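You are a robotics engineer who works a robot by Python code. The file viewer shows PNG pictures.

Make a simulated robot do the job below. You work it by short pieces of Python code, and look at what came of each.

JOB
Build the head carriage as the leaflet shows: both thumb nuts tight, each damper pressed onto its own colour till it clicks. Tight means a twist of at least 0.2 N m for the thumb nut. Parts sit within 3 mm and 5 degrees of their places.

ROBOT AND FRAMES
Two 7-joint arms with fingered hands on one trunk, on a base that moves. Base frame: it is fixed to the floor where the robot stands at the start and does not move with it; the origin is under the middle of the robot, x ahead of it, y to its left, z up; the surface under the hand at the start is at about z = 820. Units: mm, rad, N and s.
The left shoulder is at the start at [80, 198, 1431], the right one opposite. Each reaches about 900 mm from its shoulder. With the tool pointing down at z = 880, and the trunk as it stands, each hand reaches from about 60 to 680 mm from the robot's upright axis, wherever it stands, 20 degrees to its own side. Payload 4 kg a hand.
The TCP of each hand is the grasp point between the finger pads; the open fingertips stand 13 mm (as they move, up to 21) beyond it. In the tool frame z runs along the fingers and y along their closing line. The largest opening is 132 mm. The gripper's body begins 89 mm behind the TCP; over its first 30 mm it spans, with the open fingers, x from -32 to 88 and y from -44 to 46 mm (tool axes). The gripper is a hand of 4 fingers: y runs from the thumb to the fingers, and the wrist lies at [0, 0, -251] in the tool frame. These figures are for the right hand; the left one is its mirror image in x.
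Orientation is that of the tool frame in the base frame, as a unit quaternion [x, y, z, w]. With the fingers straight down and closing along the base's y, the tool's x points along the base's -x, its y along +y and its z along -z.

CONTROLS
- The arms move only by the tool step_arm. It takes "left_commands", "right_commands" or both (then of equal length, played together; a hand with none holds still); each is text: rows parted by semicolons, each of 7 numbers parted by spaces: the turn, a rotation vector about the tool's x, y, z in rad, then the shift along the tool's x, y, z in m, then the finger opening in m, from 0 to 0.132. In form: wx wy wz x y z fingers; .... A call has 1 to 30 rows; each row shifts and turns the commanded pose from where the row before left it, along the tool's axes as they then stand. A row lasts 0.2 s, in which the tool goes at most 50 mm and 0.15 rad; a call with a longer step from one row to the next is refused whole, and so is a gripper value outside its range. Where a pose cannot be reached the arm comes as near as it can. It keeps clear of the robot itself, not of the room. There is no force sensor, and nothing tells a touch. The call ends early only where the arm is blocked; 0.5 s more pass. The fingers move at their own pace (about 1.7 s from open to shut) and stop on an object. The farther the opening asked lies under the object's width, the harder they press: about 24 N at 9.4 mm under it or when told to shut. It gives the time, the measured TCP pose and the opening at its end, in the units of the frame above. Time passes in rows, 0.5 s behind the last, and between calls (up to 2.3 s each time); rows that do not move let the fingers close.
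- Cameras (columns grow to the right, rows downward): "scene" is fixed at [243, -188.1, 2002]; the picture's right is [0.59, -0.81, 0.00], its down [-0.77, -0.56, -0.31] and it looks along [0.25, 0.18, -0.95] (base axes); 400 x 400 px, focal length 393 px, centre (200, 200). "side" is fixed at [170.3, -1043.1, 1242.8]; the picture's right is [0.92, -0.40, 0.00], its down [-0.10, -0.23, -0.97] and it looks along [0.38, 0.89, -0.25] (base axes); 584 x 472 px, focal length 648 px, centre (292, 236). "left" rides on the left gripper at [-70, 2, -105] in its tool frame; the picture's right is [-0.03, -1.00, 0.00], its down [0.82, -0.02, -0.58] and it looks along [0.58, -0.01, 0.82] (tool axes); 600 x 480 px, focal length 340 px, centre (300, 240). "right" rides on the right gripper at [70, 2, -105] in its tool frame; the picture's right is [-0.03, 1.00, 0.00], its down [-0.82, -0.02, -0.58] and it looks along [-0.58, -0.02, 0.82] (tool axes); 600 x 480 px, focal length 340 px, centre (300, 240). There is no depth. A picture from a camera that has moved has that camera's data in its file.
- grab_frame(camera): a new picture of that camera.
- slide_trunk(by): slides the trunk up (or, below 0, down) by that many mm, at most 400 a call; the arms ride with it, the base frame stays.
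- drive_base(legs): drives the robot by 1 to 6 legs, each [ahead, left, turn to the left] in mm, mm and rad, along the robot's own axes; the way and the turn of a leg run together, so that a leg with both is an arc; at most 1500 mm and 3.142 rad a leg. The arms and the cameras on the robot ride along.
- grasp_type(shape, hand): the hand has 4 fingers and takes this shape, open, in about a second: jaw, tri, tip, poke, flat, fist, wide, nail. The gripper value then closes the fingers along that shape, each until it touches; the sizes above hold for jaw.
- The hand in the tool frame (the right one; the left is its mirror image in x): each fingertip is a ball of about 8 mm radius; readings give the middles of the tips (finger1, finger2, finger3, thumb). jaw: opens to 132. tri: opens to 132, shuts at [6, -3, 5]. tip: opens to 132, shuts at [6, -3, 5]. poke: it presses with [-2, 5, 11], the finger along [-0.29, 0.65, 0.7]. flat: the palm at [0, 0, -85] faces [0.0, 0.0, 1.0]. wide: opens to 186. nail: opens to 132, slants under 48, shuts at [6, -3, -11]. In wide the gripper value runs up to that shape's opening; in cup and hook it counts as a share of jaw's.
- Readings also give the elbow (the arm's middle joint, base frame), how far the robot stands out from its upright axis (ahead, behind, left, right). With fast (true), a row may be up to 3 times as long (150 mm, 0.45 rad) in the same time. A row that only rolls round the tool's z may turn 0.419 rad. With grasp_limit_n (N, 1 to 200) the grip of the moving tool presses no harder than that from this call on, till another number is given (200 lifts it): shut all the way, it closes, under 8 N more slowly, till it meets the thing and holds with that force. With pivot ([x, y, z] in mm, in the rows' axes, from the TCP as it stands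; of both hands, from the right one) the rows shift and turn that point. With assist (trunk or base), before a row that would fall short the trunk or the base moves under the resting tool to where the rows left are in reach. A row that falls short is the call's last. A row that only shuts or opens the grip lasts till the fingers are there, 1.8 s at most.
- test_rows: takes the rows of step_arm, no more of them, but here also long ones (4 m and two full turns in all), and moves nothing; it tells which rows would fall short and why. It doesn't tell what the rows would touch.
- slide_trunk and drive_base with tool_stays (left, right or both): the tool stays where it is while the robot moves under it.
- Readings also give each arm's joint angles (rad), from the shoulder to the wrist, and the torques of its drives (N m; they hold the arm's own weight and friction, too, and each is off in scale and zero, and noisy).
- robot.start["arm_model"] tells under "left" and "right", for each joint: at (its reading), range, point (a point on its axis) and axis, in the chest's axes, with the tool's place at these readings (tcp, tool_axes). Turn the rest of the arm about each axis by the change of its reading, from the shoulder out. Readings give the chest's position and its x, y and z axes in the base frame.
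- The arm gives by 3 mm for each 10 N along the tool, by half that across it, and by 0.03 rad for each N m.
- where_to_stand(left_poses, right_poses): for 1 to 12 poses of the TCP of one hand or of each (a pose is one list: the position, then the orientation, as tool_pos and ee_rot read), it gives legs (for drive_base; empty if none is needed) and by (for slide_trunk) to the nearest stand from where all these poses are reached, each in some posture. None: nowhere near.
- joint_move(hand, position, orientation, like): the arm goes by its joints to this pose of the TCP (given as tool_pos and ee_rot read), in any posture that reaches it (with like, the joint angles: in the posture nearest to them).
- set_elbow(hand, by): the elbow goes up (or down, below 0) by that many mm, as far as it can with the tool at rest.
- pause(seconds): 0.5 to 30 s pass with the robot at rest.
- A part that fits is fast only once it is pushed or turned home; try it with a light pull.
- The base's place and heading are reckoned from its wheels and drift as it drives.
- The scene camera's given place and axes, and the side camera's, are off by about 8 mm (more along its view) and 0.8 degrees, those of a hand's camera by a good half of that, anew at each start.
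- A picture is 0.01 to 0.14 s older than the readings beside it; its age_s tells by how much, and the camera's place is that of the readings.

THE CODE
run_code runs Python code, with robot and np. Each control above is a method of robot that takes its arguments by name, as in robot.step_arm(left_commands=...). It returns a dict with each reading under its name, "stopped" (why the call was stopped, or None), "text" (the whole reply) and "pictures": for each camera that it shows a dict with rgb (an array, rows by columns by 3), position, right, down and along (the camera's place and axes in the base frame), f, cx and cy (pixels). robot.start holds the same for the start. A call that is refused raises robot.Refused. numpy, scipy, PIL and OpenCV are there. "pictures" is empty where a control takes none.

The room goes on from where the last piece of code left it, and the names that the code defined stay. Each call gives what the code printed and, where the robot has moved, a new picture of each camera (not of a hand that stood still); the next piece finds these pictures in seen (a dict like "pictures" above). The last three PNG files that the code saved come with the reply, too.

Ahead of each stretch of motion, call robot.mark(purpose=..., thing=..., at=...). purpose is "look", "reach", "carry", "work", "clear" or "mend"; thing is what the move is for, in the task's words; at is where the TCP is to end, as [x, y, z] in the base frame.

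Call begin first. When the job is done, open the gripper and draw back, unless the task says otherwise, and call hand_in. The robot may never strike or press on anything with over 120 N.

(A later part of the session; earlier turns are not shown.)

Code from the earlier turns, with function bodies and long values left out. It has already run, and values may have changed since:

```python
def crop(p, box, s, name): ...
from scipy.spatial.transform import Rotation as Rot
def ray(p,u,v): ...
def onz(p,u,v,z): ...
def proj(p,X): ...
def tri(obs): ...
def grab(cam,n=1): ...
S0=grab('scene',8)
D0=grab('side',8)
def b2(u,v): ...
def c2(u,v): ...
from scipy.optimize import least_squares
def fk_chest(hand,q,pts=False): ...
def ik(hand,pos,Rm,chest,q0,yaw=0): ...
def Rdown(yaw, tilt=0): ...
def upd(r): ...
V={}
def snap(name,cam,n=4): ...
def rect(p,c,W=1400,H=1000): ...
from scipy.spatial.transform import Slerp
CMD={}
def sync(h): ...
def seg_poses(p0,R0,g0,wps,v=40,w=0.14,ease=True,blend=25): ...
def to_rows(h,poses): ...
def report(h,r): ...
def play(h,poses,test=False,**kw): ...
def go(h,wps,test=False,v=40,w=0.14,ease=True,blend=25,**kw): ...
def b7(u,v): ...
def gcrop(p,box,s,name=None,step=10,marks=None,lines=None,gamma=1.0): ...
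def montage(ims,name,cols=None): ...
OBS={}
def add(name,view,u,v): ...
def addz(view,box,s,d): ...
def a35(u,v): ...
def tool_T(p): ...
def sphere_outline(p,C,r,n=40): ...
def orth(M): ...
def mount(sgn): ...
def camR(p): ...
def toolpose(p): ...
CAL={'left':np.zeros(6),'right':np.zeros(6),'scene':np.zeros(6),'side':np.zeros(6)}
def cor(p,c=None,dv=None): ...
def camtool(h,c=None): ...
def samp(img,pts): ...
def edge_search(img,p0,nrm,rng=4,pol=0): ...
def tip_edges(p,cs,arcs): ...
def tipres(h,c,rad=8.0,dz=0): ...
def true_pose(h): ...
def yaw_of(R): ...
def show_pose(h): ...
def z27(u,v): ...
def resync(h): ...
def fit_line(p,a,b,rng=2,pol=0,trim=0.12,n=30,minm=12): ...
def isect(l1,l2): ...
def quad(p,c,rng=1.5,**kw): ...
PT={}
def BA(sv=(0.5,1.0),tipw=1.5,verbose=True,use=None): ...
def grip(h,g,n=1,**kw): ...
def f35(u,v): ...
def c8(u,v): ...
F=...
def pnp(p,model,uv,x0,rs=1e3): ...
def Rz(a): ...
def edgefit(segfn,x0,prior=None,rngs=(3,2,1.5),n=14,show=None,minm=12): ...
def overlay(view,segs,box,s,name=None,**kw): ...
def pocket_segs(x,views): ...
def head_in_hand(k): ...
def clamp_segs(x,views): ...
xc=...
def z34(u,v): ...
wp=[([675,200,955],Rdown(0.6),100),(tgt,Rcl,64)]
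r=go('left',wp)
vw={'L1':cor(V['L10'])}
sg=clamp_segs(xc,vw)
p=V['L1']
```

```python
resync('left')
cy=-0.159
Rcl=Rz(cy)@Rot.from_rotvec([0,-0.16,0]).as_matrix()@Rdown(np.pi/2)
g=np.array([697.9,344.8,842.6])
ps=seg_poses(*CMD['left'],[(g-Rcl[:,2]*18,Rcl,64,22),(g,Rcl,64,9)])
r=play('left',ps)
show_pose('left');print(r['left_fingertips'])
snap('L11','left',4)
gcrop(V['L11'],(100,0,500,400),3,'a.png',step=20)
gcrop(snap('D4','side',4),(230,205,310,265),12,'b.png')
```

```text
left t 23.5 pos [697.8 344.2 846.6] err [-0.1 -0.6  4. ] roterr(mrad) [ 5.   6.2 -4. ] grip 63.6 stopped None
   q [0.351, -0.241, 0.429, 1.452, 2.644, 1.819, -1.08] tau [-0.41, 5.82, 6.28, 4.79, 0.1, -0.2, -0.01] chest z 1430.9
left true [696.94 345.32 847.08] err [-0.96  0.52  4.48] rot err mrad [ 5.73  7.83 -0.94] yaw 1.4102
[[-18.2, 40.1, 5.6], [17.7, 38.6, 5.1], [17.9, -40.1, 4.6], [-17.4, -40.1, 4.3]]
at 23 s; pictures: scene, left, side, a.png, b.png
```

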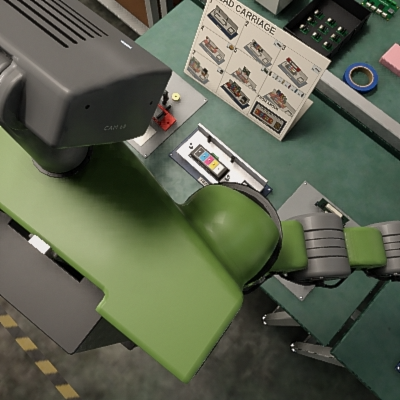

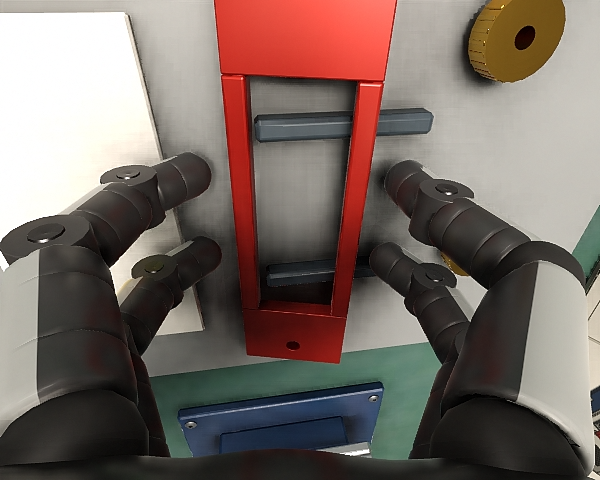

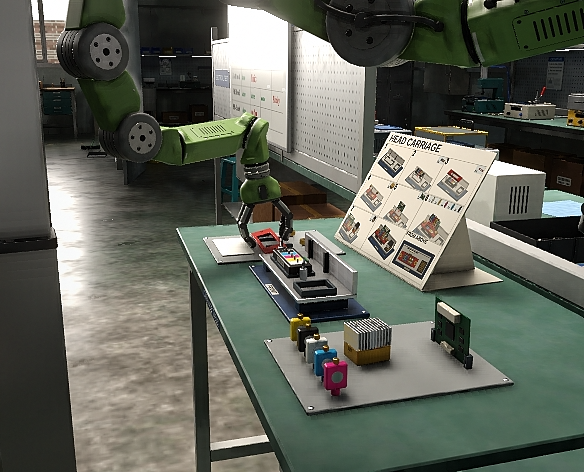

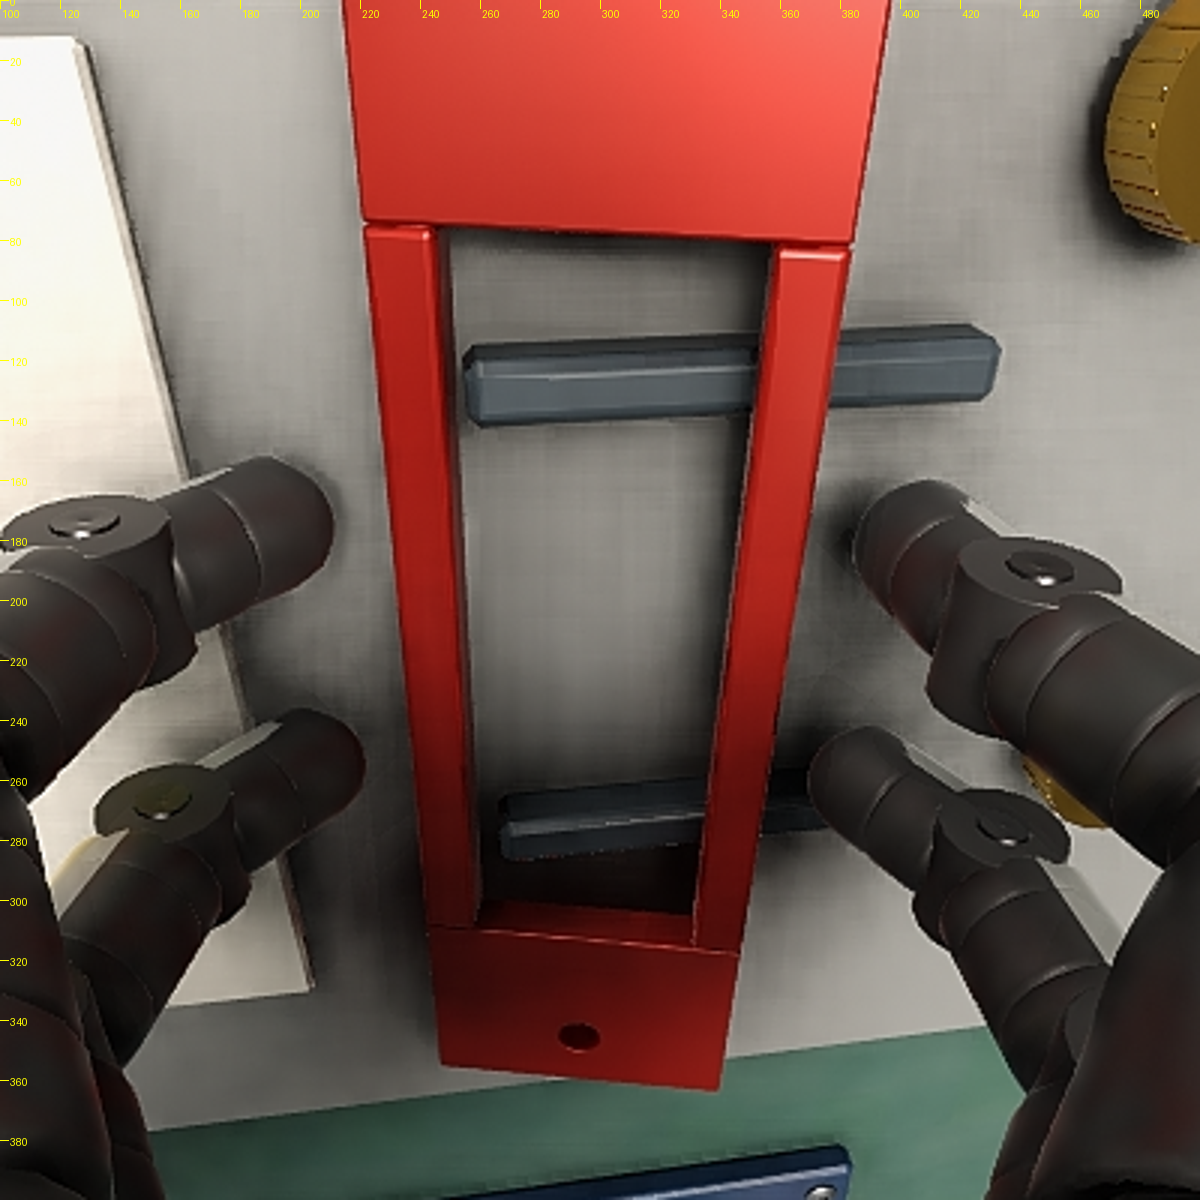

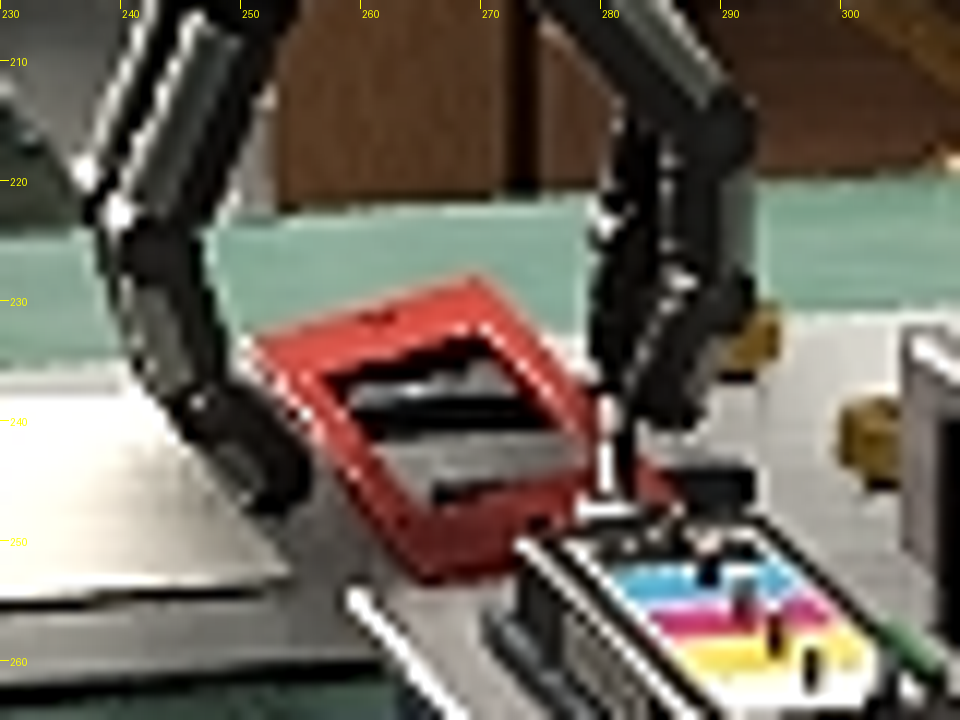

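```python
def clamp_segs2(x,views):
    O=x[:3];R=Rot.from_euler('ZYX',[x[3]/1000,x[4]/1000,x[5]/1000]).as_matrix();W,L,th,w,l=x[6:11];S=[]
    def seg(p,A,B,pol=0): S.append((p,O+R@np.array(A),O+R@np.array(B),pol))
    for k,p in views.items():
        if k in('L0','L1'):
            S+=clamp_segs(x,{k:p});continue
        seg(p,[-W,70,0],[-W,0,0]);seg(p,[-W,0,0],[-W,-L+3,0]);seg(p,[W,70,0],[W,42,0]);seg(p,[W,20,0],[W,-15,0]);seg(p,[W,-50,0],[W,-L+3,0]);seg(p,[-W+3,-L,0],[W-3,-L,0])
        seg(p,[-w+3,l,0],[w-3,l,0]);seg(p,[-w+3,-l,-th],[0,-l,-th]);seg(p,[-w,22,-th],[-w,-15,-th]);seg(p,[w,22,-th],[w,-15,-th])
    return S
vw={k:cor(V[k]) for k in('L10','L11')}
x0=np.r_[698.4,344.7,838.5,-159,-235,0,25.5,90,6.5,17.5,53]
xc=edgefit(lambda x:clamp_segs2(x,vw),x0,rngs=(4,3,2,1.5),prior=lambda x:[x[5]/10])
print(xc)
sg=clamp_segs2(xc,vw)
overlay(V['L11'],sg,(100,0,500,400),3,'a.png',step=20,gamma=0.7)
c9=cor(V['L9']);A=PT['cl_FR'];
for th in(5,6,7,8): print(th,proj(c9,A+th*np.array([0.233*0.987,-0.233*0.159,-0.972])),proj(c9,A))
T,R=toolpose(V['L11']);print(np.array([T+R@t for t in V['L11']['tips']]))
```

```text
edge res [-0.1, -0.2, -0.3, -0.4, -0.3, -0.1, -0.5, 0.3, -1.0, 0.2, 0.0, -0.0, 0.2, 0.2, 0.1, 0.3, 0.4, -0.2, 0.6, -0.0]
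[ 697.1   340.41  842.03 -159.01 -181.86   -0.01   25.14   81.96   19.04   19.18   57.88]
5 [ 27.12 136.35] [ 23.04 140.37]
6 [ 27.92 135.56] [ 23.04 140.37]
7 [ 28.72 134.78] [ 23.04 140.37]
8 [ 29.51 134.  ] [ 23.04 140.37]
[[661.54 369.52 835.58]
 [657.22 333.85 836.14]
 [733.91 321.22 848.5 ]
 [739.48 356.07 848.95]]
at 23 s; pictures: a.png
```

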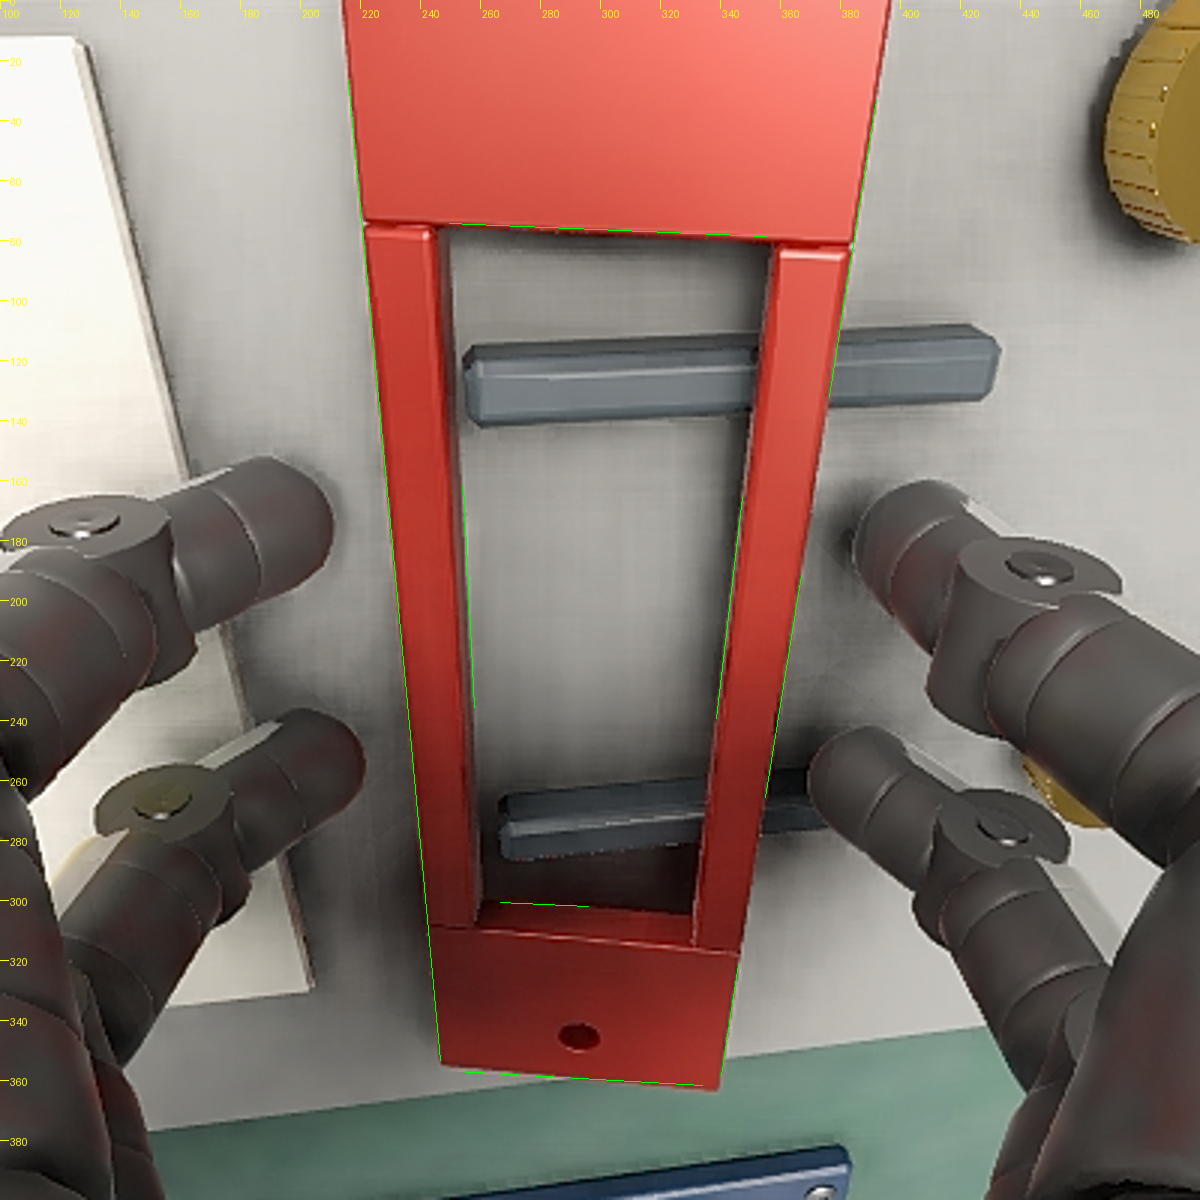

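```python
def z3(u,v): return (100+u/3,v/3)
o11={'cl_FR':z3(441,1063),'cl_BR':z3(719,1091),'cl_holeR':z3(579,1037),'cl_FRi':z3(428,926),'cl_FLi':z3(364,222),'padBL':z3(75,38),'padBR':z3(309,987),'fx_screwFL':(190.5,424.5),'nut1':(524.5,37.5)}
c=cor(V['L11'])
for k,uv in o11.items(): print(k,proj(c,PT[k])-uv)
def view_fit(name,obs,sv=(3,5)):
    X=np.array([PT[k] for k in obs]);U=np.array(list(obs.values()))
    s=least_squares(lambda d:np.r_[((proj(cor(V[name],dv=d),X)-U)/0.5).ravel(),d[:3]/sv[0],d[3:]/sv[1]],np.zeros(6),loss='soft_l1')
    print(name,'dv',s.x,'res',(s.fun[:-6]*0.5).round(1));return s.x
view_fit('L11',o11)
p=V['L11'];ct=camtool('left')
Ls=[sphere_outline(ct,t,8) for t in p['tips']]
montage([gcrop(p,(90,130,240,300),5,lines=Ls,gamma=0.6),gcrop(p,(350,130,500,300),5,lines=Ls,gamma=0.6)],'a.png')
montage([gcrop(p,b,10,gamma=0.8) for b in [(170,405,210,445),(505,15,545,55),(355,380,395,420)]],'b.png')
```

```text
cl_FR [ 0.7  -2.17]
cl_BR [-0.04 -2.5 ]
cl_holeR [ 0.73 -2.75]
cl_FRi [ 0.96 -2.72]
cl_FLi [ 1.33 -0.91]
padBL [ 2.62 -0.73]
padBR [ 2.06 -3.02]
fx_screwFL [ 1.16 -1.96]
nut1 [ 0.31 -1.18]
L11 dv [ 0.1  -0.14 -0.99  2.2  -3.17  0.69] res [-0.3  0.3 -0.5 -0.1  0.  -0.4 -0.1 -0.4 -0.3  0.3  0.1  0.1  0.8 -0.5 -0.1  0.9  0.4 -0.1]
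at 23 s; pictures: a.png, b.png
```

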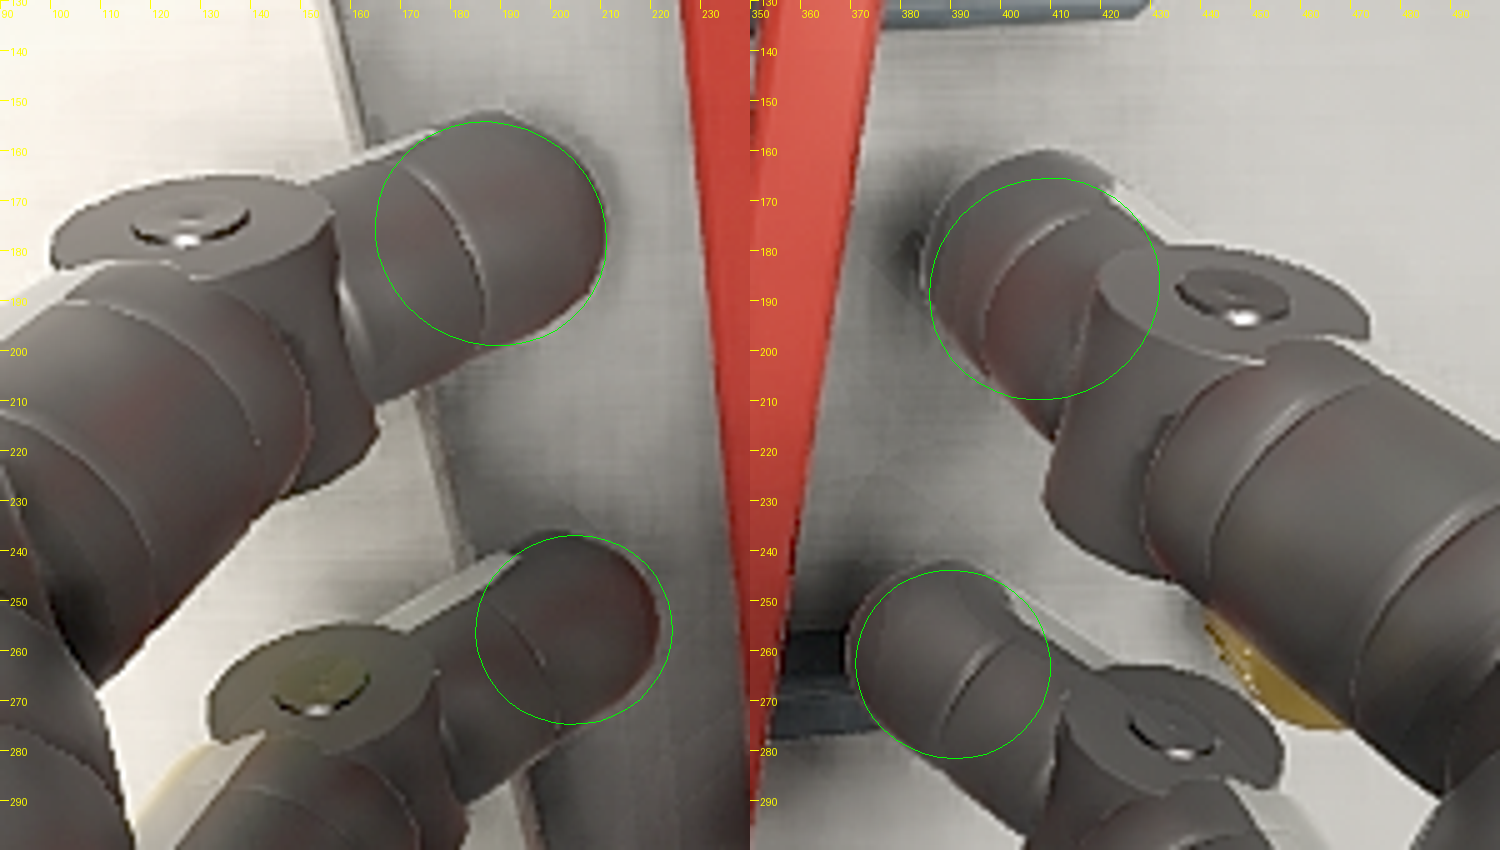

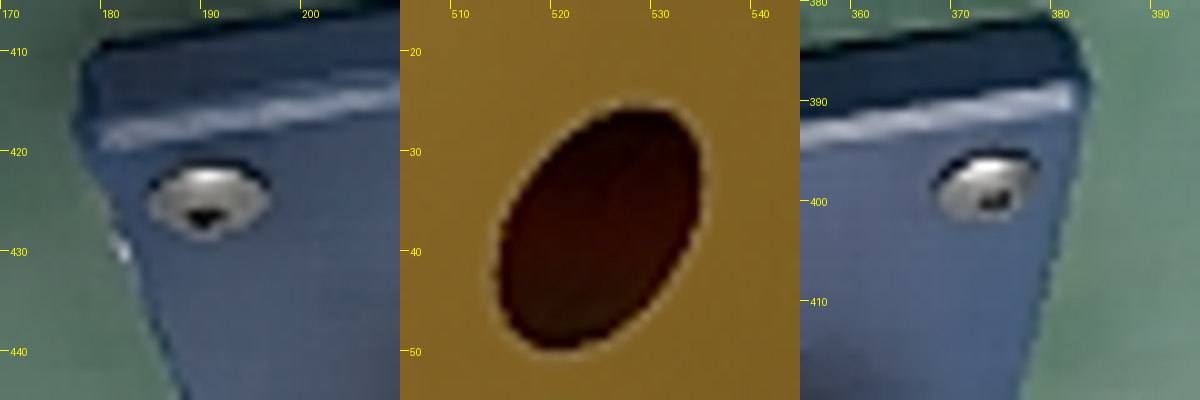

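```python
for k,uv in o11.items(): add(k,'L11',*uv)
add('fx_screwFL','L11',190.9,425.1);add('nut1','L11',524.8,37.8);add('fx_screwBL','L11',373.5,398.5);add('fx_screwBL','L10',361.6,321)
BA(sv=(0.6,1.3),verbose=False);print(CAL['left'],V['L11']['dv'])
ct=camtool('left')
def onplane(p,u,v,n,d):
    o,r=ray(p,u,v);n=np.array(n,float);return o+r*(d-o@n)/(r@n)
for nm,uv in {'open64 k1':(127,173),'open64 k2':(46,233),'open64 k1R':(446,188)}.items(): print(nm,onplane(ct,*uv,[1,0,0],-27.5))
for uv in[(101,180),(156,172)]: print(onplane(ct,*uv,[1,0,0],-27.5))
for nm,uv in {'open132 k1':(64,175),'open132 k2':(31,236)}.items(): print(nm,onplane(ct,*uv,[1,0,0],-27.5))
FO=(PT['studL']+PT['shL']+PT['studR']+PT['shR'])/4;d=(PT['studL']+PT['shL']-PT['studR']-PT['shR'])/2;FY=np.arctan2(-d[0],d[1]);FO[2]=0;print(FO,FY,np.linalg.norm(d))
def toF(X): return (np.array(X)-FO)@Rz(FY)
def frF(X): return FO+np.array(X)@Rz(FY).T
for k,(u,v) in {'L9':z34(700,172),'L8':(300,68.5),'L7':(300,66.5),'L6':(300,33)}.items():
    print(k,[toF(onz(cor(V[k]),u,v,z)).round(1).tolist() for z in(895,900,905)])
print(toF(tri([(cor(S0),*b2(706,524)),(cor(D0),*c2(660,565))])[0]))
gcrop(V['L10'],(200,330,400,470),7,'a.png')
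```

```text
[  1.66   0.3   -3.75   2.28  -3.41 -10.43] [ 0.28  0.04 -0.92  0.67 -0.6   0.19]
open64 k1 [-27.5   52.07 -12.88]
open64 k2 [-27.5   56.23 -45.66]
open64 k1R [-27.5  -43.98 -15.83]
[-27.5   57.31 -18.21]
[-27.5   43.84 -11.46]
open132 k1 [-27.5   69.37 -15.73]
open132 k2 [-27.5   58.69 -46.98]
[642.93  69.5    0.  ] -0.12236167617720861 156.2120133040096
L9 [[58.5, 5.7, 895.0], [59.1, 5.6, 900.0], [59.6, 5.6, 905.0]]
L8 [[58.9, 0.3, 895.0], [59.7, 0.3, 900.0], [60.4, 0.3, 905.0]]
L7 [[59.6, -0.8, 895.0], [60.3, -0.9, 900.0], [61.0, -0.9, 905.0]]
L6 [[58.7, 1.3, 895.0], [59.0, 1.2, 900.0], [59.3, 1.2, 905.0]]
[  63.93 -173.07  898.02]
at 23 s; pictures: a.png
```

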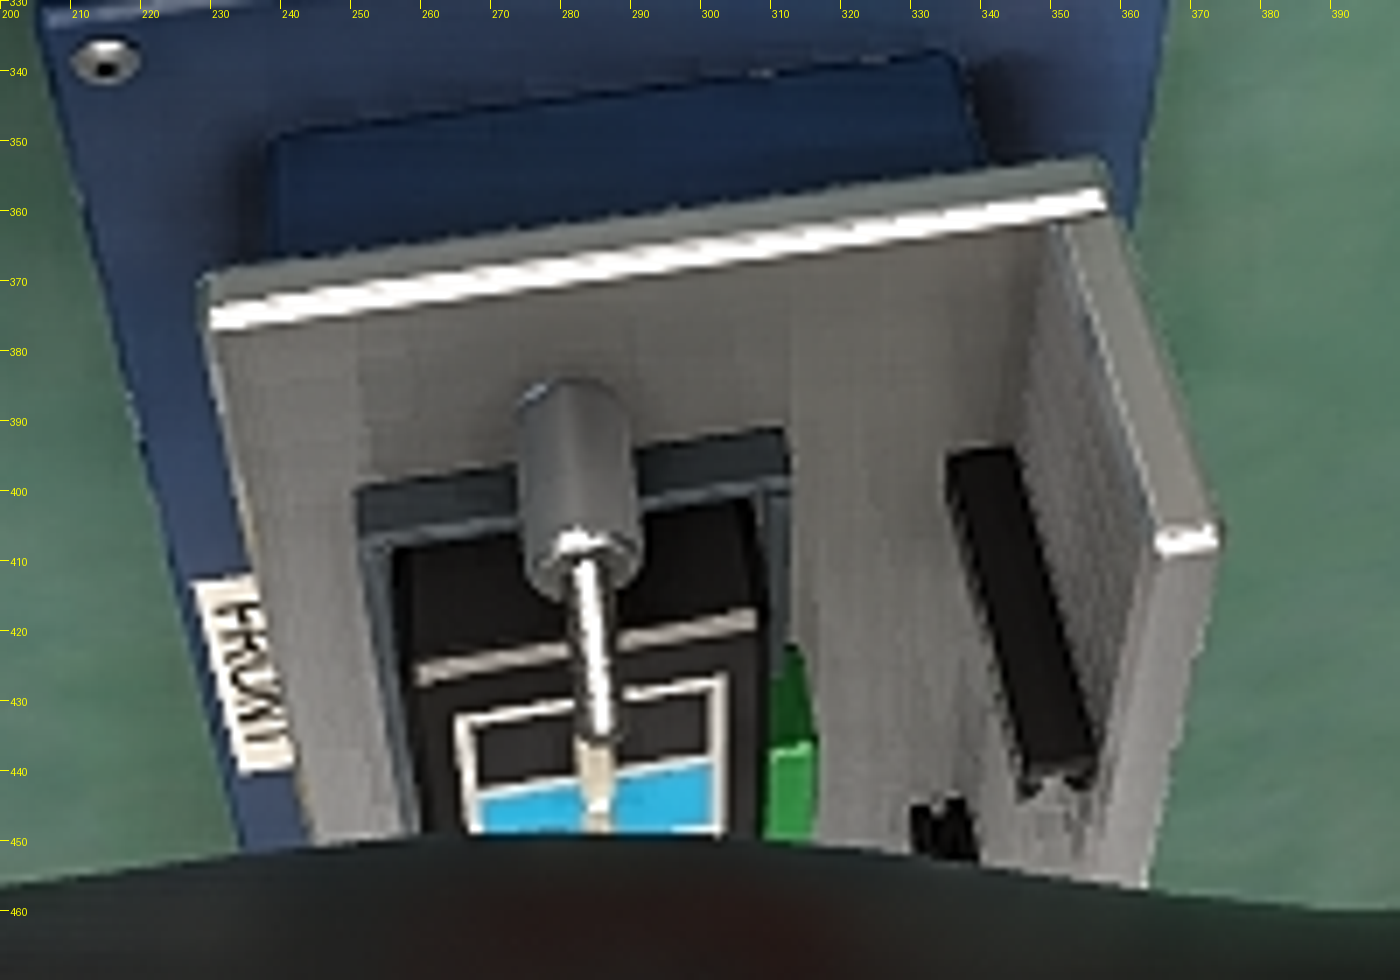

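```python
Rcl=Rz(cy)@Rot.from_rotvec([0,-0.105,0]).as_matrix()@Rdown(np.pi/2)
g=np.array([699.2,344.2,840.7])
r=play('left',[(g,Rcl,60),(g,Rcl,56),(g,Rcl,0)],grasp_limit_n=14)
print(r['left_fingertips']);show_pose('left')
snap('L12','left',3)
robot.mark(purpose='carry',thing='clamp frame',at=[643,69.5,884])
r=play('left',[(g+[0,0,z],Rcl,0) for z in(3,8,16,24)])
print(r['left_fingertips']);show_pose('left')
snap('L13','left',4)
montage([gcrop(V['L12'],(150,0,450,400),2.5,step=20),gcrop(V['L13'],(150,0,450,400),2.5,step=20)],'a.png')
gcrop(snap('D4','side',4),(230,195,310,265),12,'b.png')
```

```text
left t 25.3 pos [700.2 344.8 843.9] err [1.  0.6 3.2] roterr(mrad) [7.2 3.7 0.6] grip 47.1 stopped None
   q [0.33, -0.206, 0.433, 1.405, 2.592, 1.869, -1.08] tau [0.25, 7.34, 7.86, 5.69, -0.01, -0.31, 0.06] chest z 1430.0
[[-18.7, 30.7, 4.0], [18.3, 31.5, 4.2], [18.0, -30.8, 5.0], [-17.7, -31.2, 4.6]]
left true [700.04 344.22 843.21] err [0.84 0.02 2.51] rot err mrad [ 3.68  2.94 -0.43] yaw 1.4110
left t 26.5 pos [699.1 344.1 863.4] err [-0.1 -0.1 -1.3] roterr(mrad) [ 5.5 -0.5 -1. ] grip 42.6 stopped None
   q [0.33, -0.239, 0.482, 1.454, 2.55, 1.953, -1.119] tau [-0.32, 8.4, 10.15, 7.46, 0.0, -0.06, 0.05] chest z 1430.0
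[[-17.4, 30.2, 4.7], [17.5, 29.2, 4.9], [17.9, -26.9, 4.2], [-18.2, -27.0, 3.8]]
left true [698.71 343.1  865.7 ] err [-0.49 -1.1   1.  ] rot err mrad [ 2.55  1.25 -0.56] yaw 1.4110
at 26 s; pictures: scene, left, side, a.png, b.png
```

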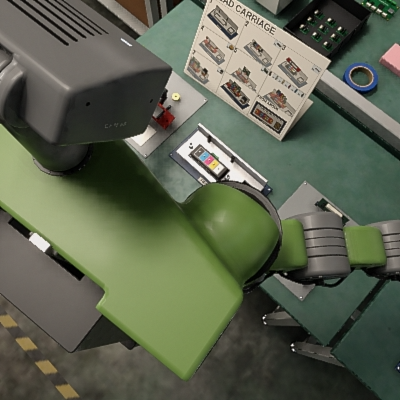

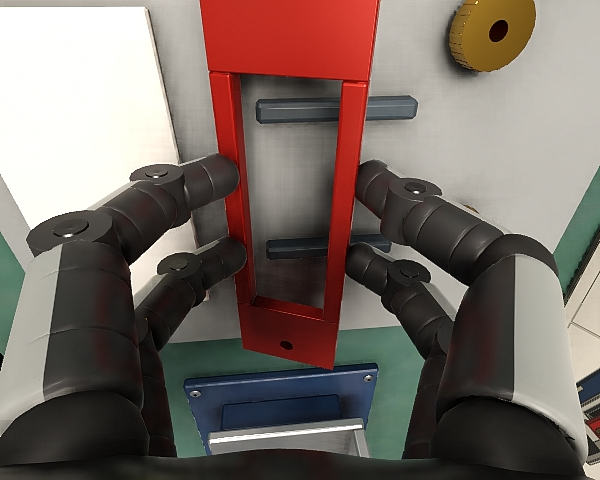

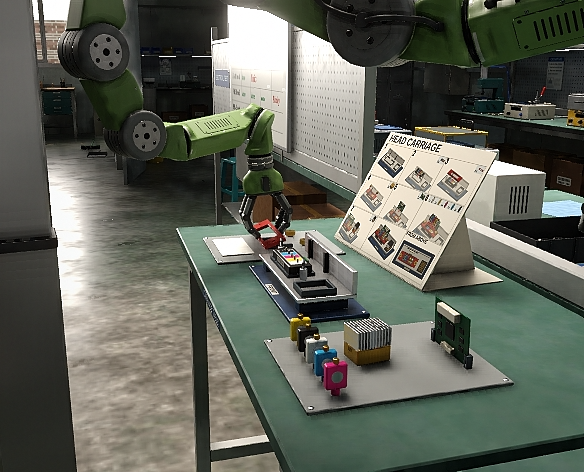

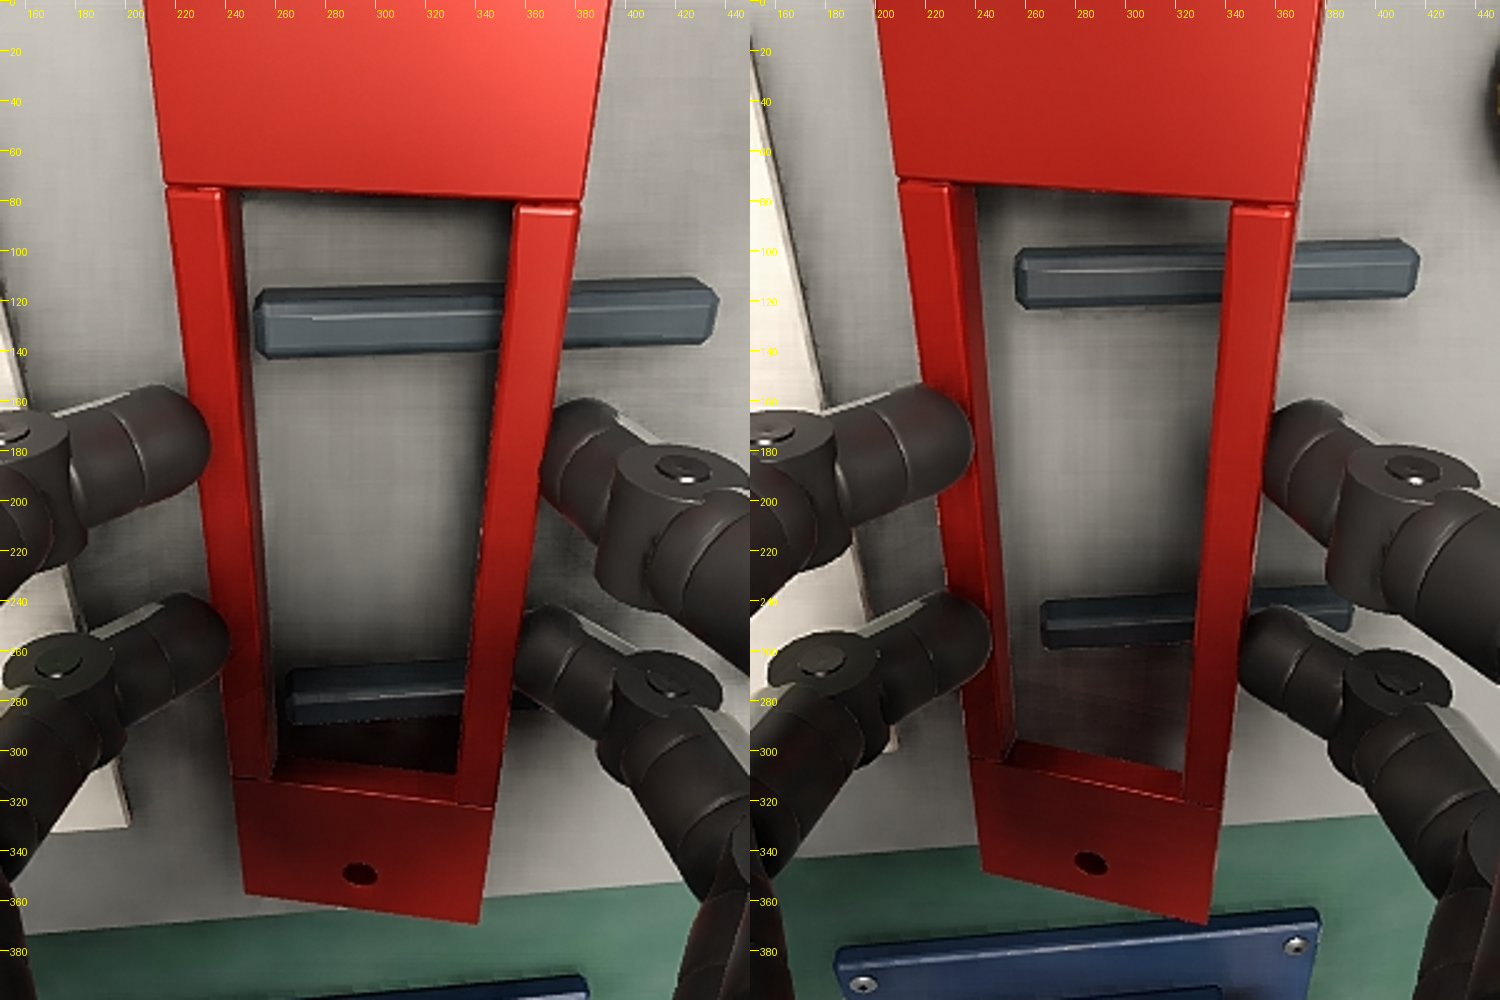

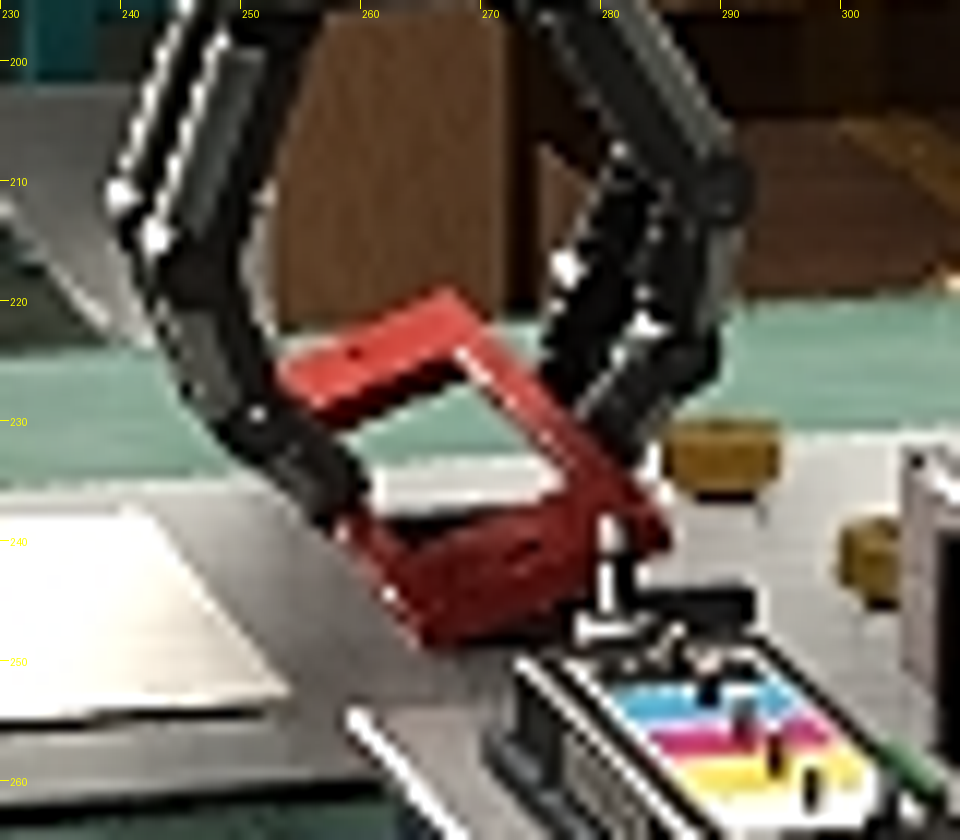

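```python
def z25(u,v,k): return (150+(u-750*k)/2.5,v/2.5)
CLM={'FR':[-25.5,-90,0],'BR':[25.5,-90,0],'holeR':[0,-78,0],'FRi':[-25.5,-53,0],'FLi':[-25.5,53,0],'BLi':[25.5,53,0],'BRi':[25.5,-53,0]}
def clamp_pose(cam,o,x0):
    M=np.array([CLM[k] for k in o]);U=np.array(list(o.values()))
    s=least_squares(lambda x:(proj(cam,x[:3]+Rot.from_euler('ZYX',x[3:]/1000).apply(M))-U).ravel(),x0);print(s.x,abs(s.fun).max());return s.x
o11c={'FR':z3(441,1063),'BR':z3(719,1091),'holeR':z3(579,1037),'FRi':z3(428,926),'FLi':z3(364,222),'BLi':z3(853,246),'BRi':z3(738,954)}
clamp_pose(cor(V['L11']),o11c,[698,345,838,-159,-235,0])
o12={'FR':z25(245,893,0),'BR':z25(479,925,0),'holeR':z25(360,875,0),'FRi':z25(232,776,0),'FLi':z25(167,185,0),'BLi':z25(582,203,0),'BRi':z25(494,808,0)}
clamp_pose(cor(V['L12']),o12,[698,345,838,-159,-235,0])
o13={'FR':z25(982,871,1),'BR':z25(1207,925,1),'holeR':z25(1091,863,1),'FRi':z25(969,757,1),'FLi':z25(898,177,1),'BLi':z25(1295,204,1),'BRi':z25(1220,808,1)}
x13=clamp_pose(cor(V['L13']),o13,[698,345,858,-159,-335,0])
print(*tri([(cor(V['L11']),*z3(468,393)),(cor(V['L1']),*a35(532,242))]))
print(*tri([(cor(V['L11']),*z3(502,836)),(cor(V['L1']),*a35(902,266))]))
for z in(833,835):
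    print([onz(cor(V['L11']),*z3(*q),z).round(1).tolist() for q in[(468,393),(998,368),(502,836)]],onz(cor(V['L10']),*z27(858,529-162),z),onz(cor(V['L10']),60+858/2.7,529/2.7,z))
```

```text
[ 698.18  344.53  838.65 -160.57 -233.85    9.67] 0.8696828607936027
[ 699.87  344.01  838.37 -145.32 -234.17    1.92] 0.8364453896761006
[ 694.83  343.44  858.13 -148.05 -343.83    6.95] 0.6665335759480513
[689.26 380.76 831.31] [array([ 0.3, -0.1]), array([0.1, 0.2])]
[680.45 311.56 831.32] [array([-0.,  0.]), array([-0., -0.])]
[[689.2, 381.3, 833.0], [754.2, 373.1, 833.0], [680.6, 313.0, 833.0]] [731.77 308.13 833.  ] [745.25 305.33 833.  ]
[[689.2, 381.9, 835.0], [753.2, 373.8, 835.0], [680.8, 314.8, 835.0]] [731.22 309.32 835.  ] [744.55 306.55 835.  ]
at 26 s; pictures: none, as the robot has not moved
```

```python
resync('left')
robot.mark(purpose='mend',thing='clamp frame',at=[718,342.6,842.5])
R1=Rz(-0.135)@Rot.from_rotvec([0,0.075,0]).as_matrix()@Rdown(np.pi/2)
ps=seg_poses(*CMD['left'],[([720.5,342.3,858],R1,0,14),([721.5,342.2,851.5],R1,0,6)],w=0.09)
pl=ps[-1][0]
ps+=[(pl,R1,0),(pl,R1,52),(pl,R1,62)]
r=play('left',ps)
print(r['left_fingertips']);show_pose('left')
snap('L14','left',4)
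gcrop(V['L14'],(100,0,500,400),3,'a.png',step=20)
```

```text
left t 29.3 pos [723.2 343.9 851.7] err [1.7 1.7 0.2] roterr(mrad) [ 4.7 -3.   1.7] grip 61.9 stopped None
   q [0.258, -0.017, 0.445, 1.189, 2.41, 2.072, -1.093] tau [0.22, 10.42, 10.1, 7.15, -0.03, -0.05, 0.08] chest z 1430.4
[[-18.3, 39.4, 4.6], [18.1, 39.9, 5.0], [17.4, -38.6, 4.9], [-17.7, -38.5, 5.5]]
left true [722.48 343.15 850.81] err [ 0.98  0.95 -0.69] rot err mrad [ 3.17 -1.65  1.71] yaw 1.4378
at 29 s; pictures: scene, left, side, a.png
```

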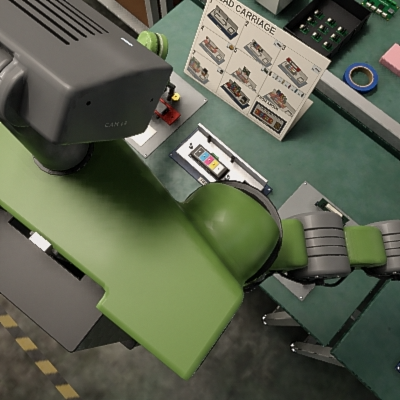

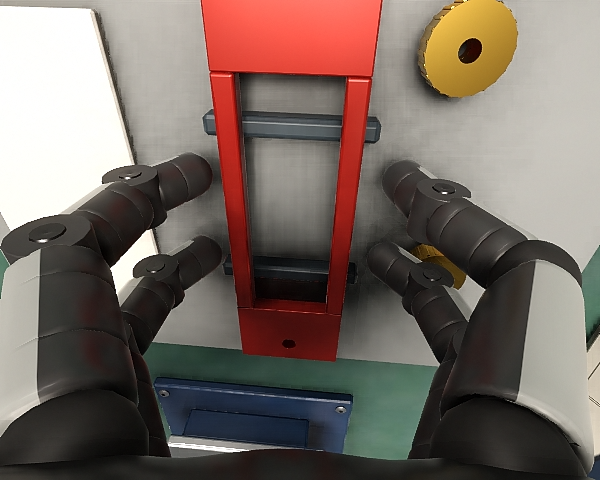

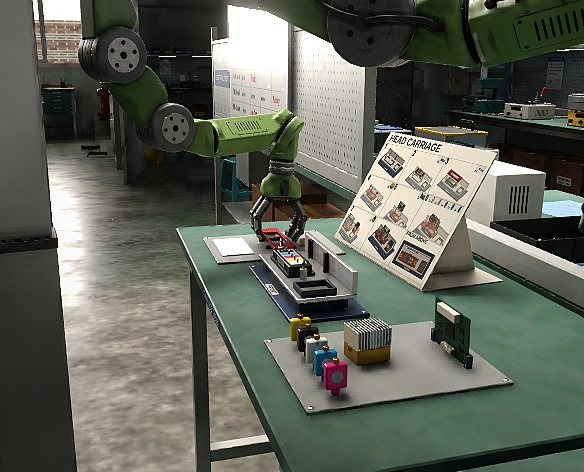

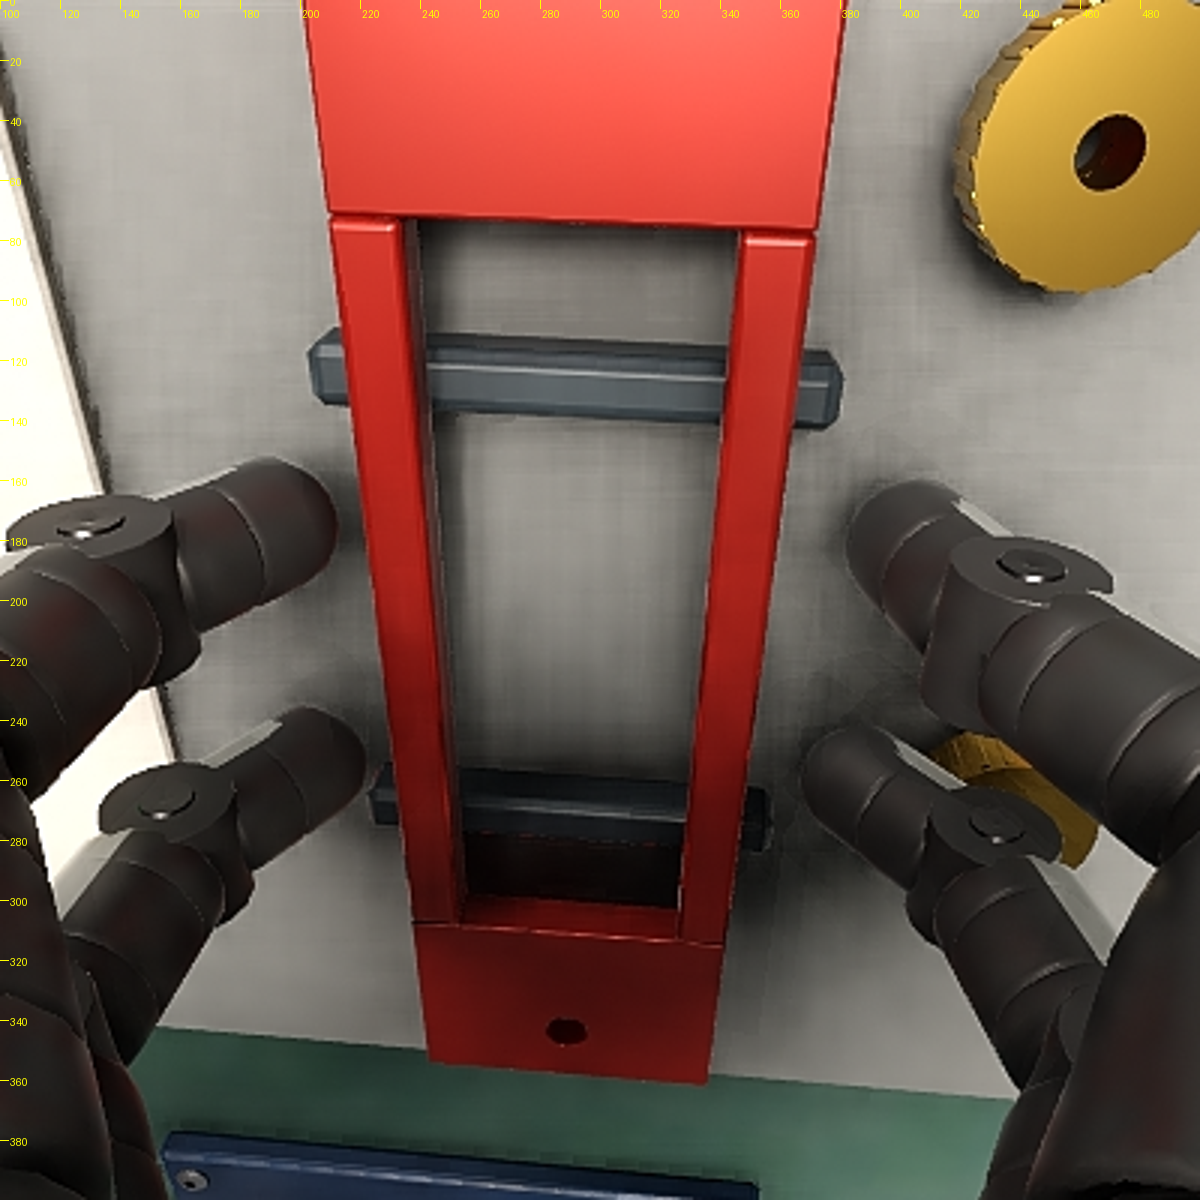

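```python
o14={'FR':z3(428,1061),'BR':z3(707,1085),'holeR':z3(567,1031),'FRi':z3(413,921),'FLi':z3(329,213),'BLi':z3(817,231),'BRi':z3(723,944)}
x14=clamp_pose(cor(V['L14']),o14,[718,343,842,-130,0,0])
add('nut1','L14',*z3(1110,152));add('fx_screwFL','L14',*z3(191,1180))
print(tri([(cor(V[a]),*b) for a,b in OBS['nut1'].items()]))
resync('left')
robot.mark(purpose='reach',thing='clamp frame',at=[float(x14[0]),float(x14[1]),float(x14[2]+1)])
R2=Rdown(np.pi/2+x14[3]/1000);g=x14[:3]+[0,0,0.7]
assert abs(x14[2]-842)<3 and abs(x14[4])<40
p0=CMD['left'][0];Rm=Slerp([0,1],Rot.from_matrix([CMD['left'][1],R2]))(0.6).as_matrix()
r=play('left',[(p0+0.5*(g-p0),Rm,62),(g,R2,62),(g,R2,62),(g,R2,0)],grasp_limit_n=20)
print(r['left_fingertips']);show_pose('left')
snap('L15','left',4)
gcrop(V['L15'],(100,0,500,400),3,'a.png',step=20)
```

```text
[ 718.66  343.76  842.76 -122.03    1.52    3.93] 0.7103672863568136
(array([778.56, 397.59, 840.11]), [array([-0.1,  0.7]), array([-0.1, -0.2]), array([0.1, 0.1]), array([0.2, 0.6]), array([-2. , -0.3])])
left t 31.1 pos [719.1 343.5 843.4] err [ 0.44 -0.26 -0.06] roterr(mrad) [-1.2  4.3  0.4] grip 46.2 stopped None
   q [0.283, -0.072, 0.428, 1.258, 2.494, 1.977, -1.051] tau [0.07, 10.44, 10.0, 7.07, 0.08, -0.1, 0.13] chest z 1430.4
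[[-18.0, 30.8, 5.1], [17.6, 32.0, 4.9], [18.4, -30.6, 5.1], [-18.1, -29.8, 4.9]]
left true [718.67 344.29 843.52] err [0.01 0.54 0.07] rot err mrad [-2.67  5.31  2.  ] yaw 1.4508
at 31 s; pictures: scene, left, side, a.png
```

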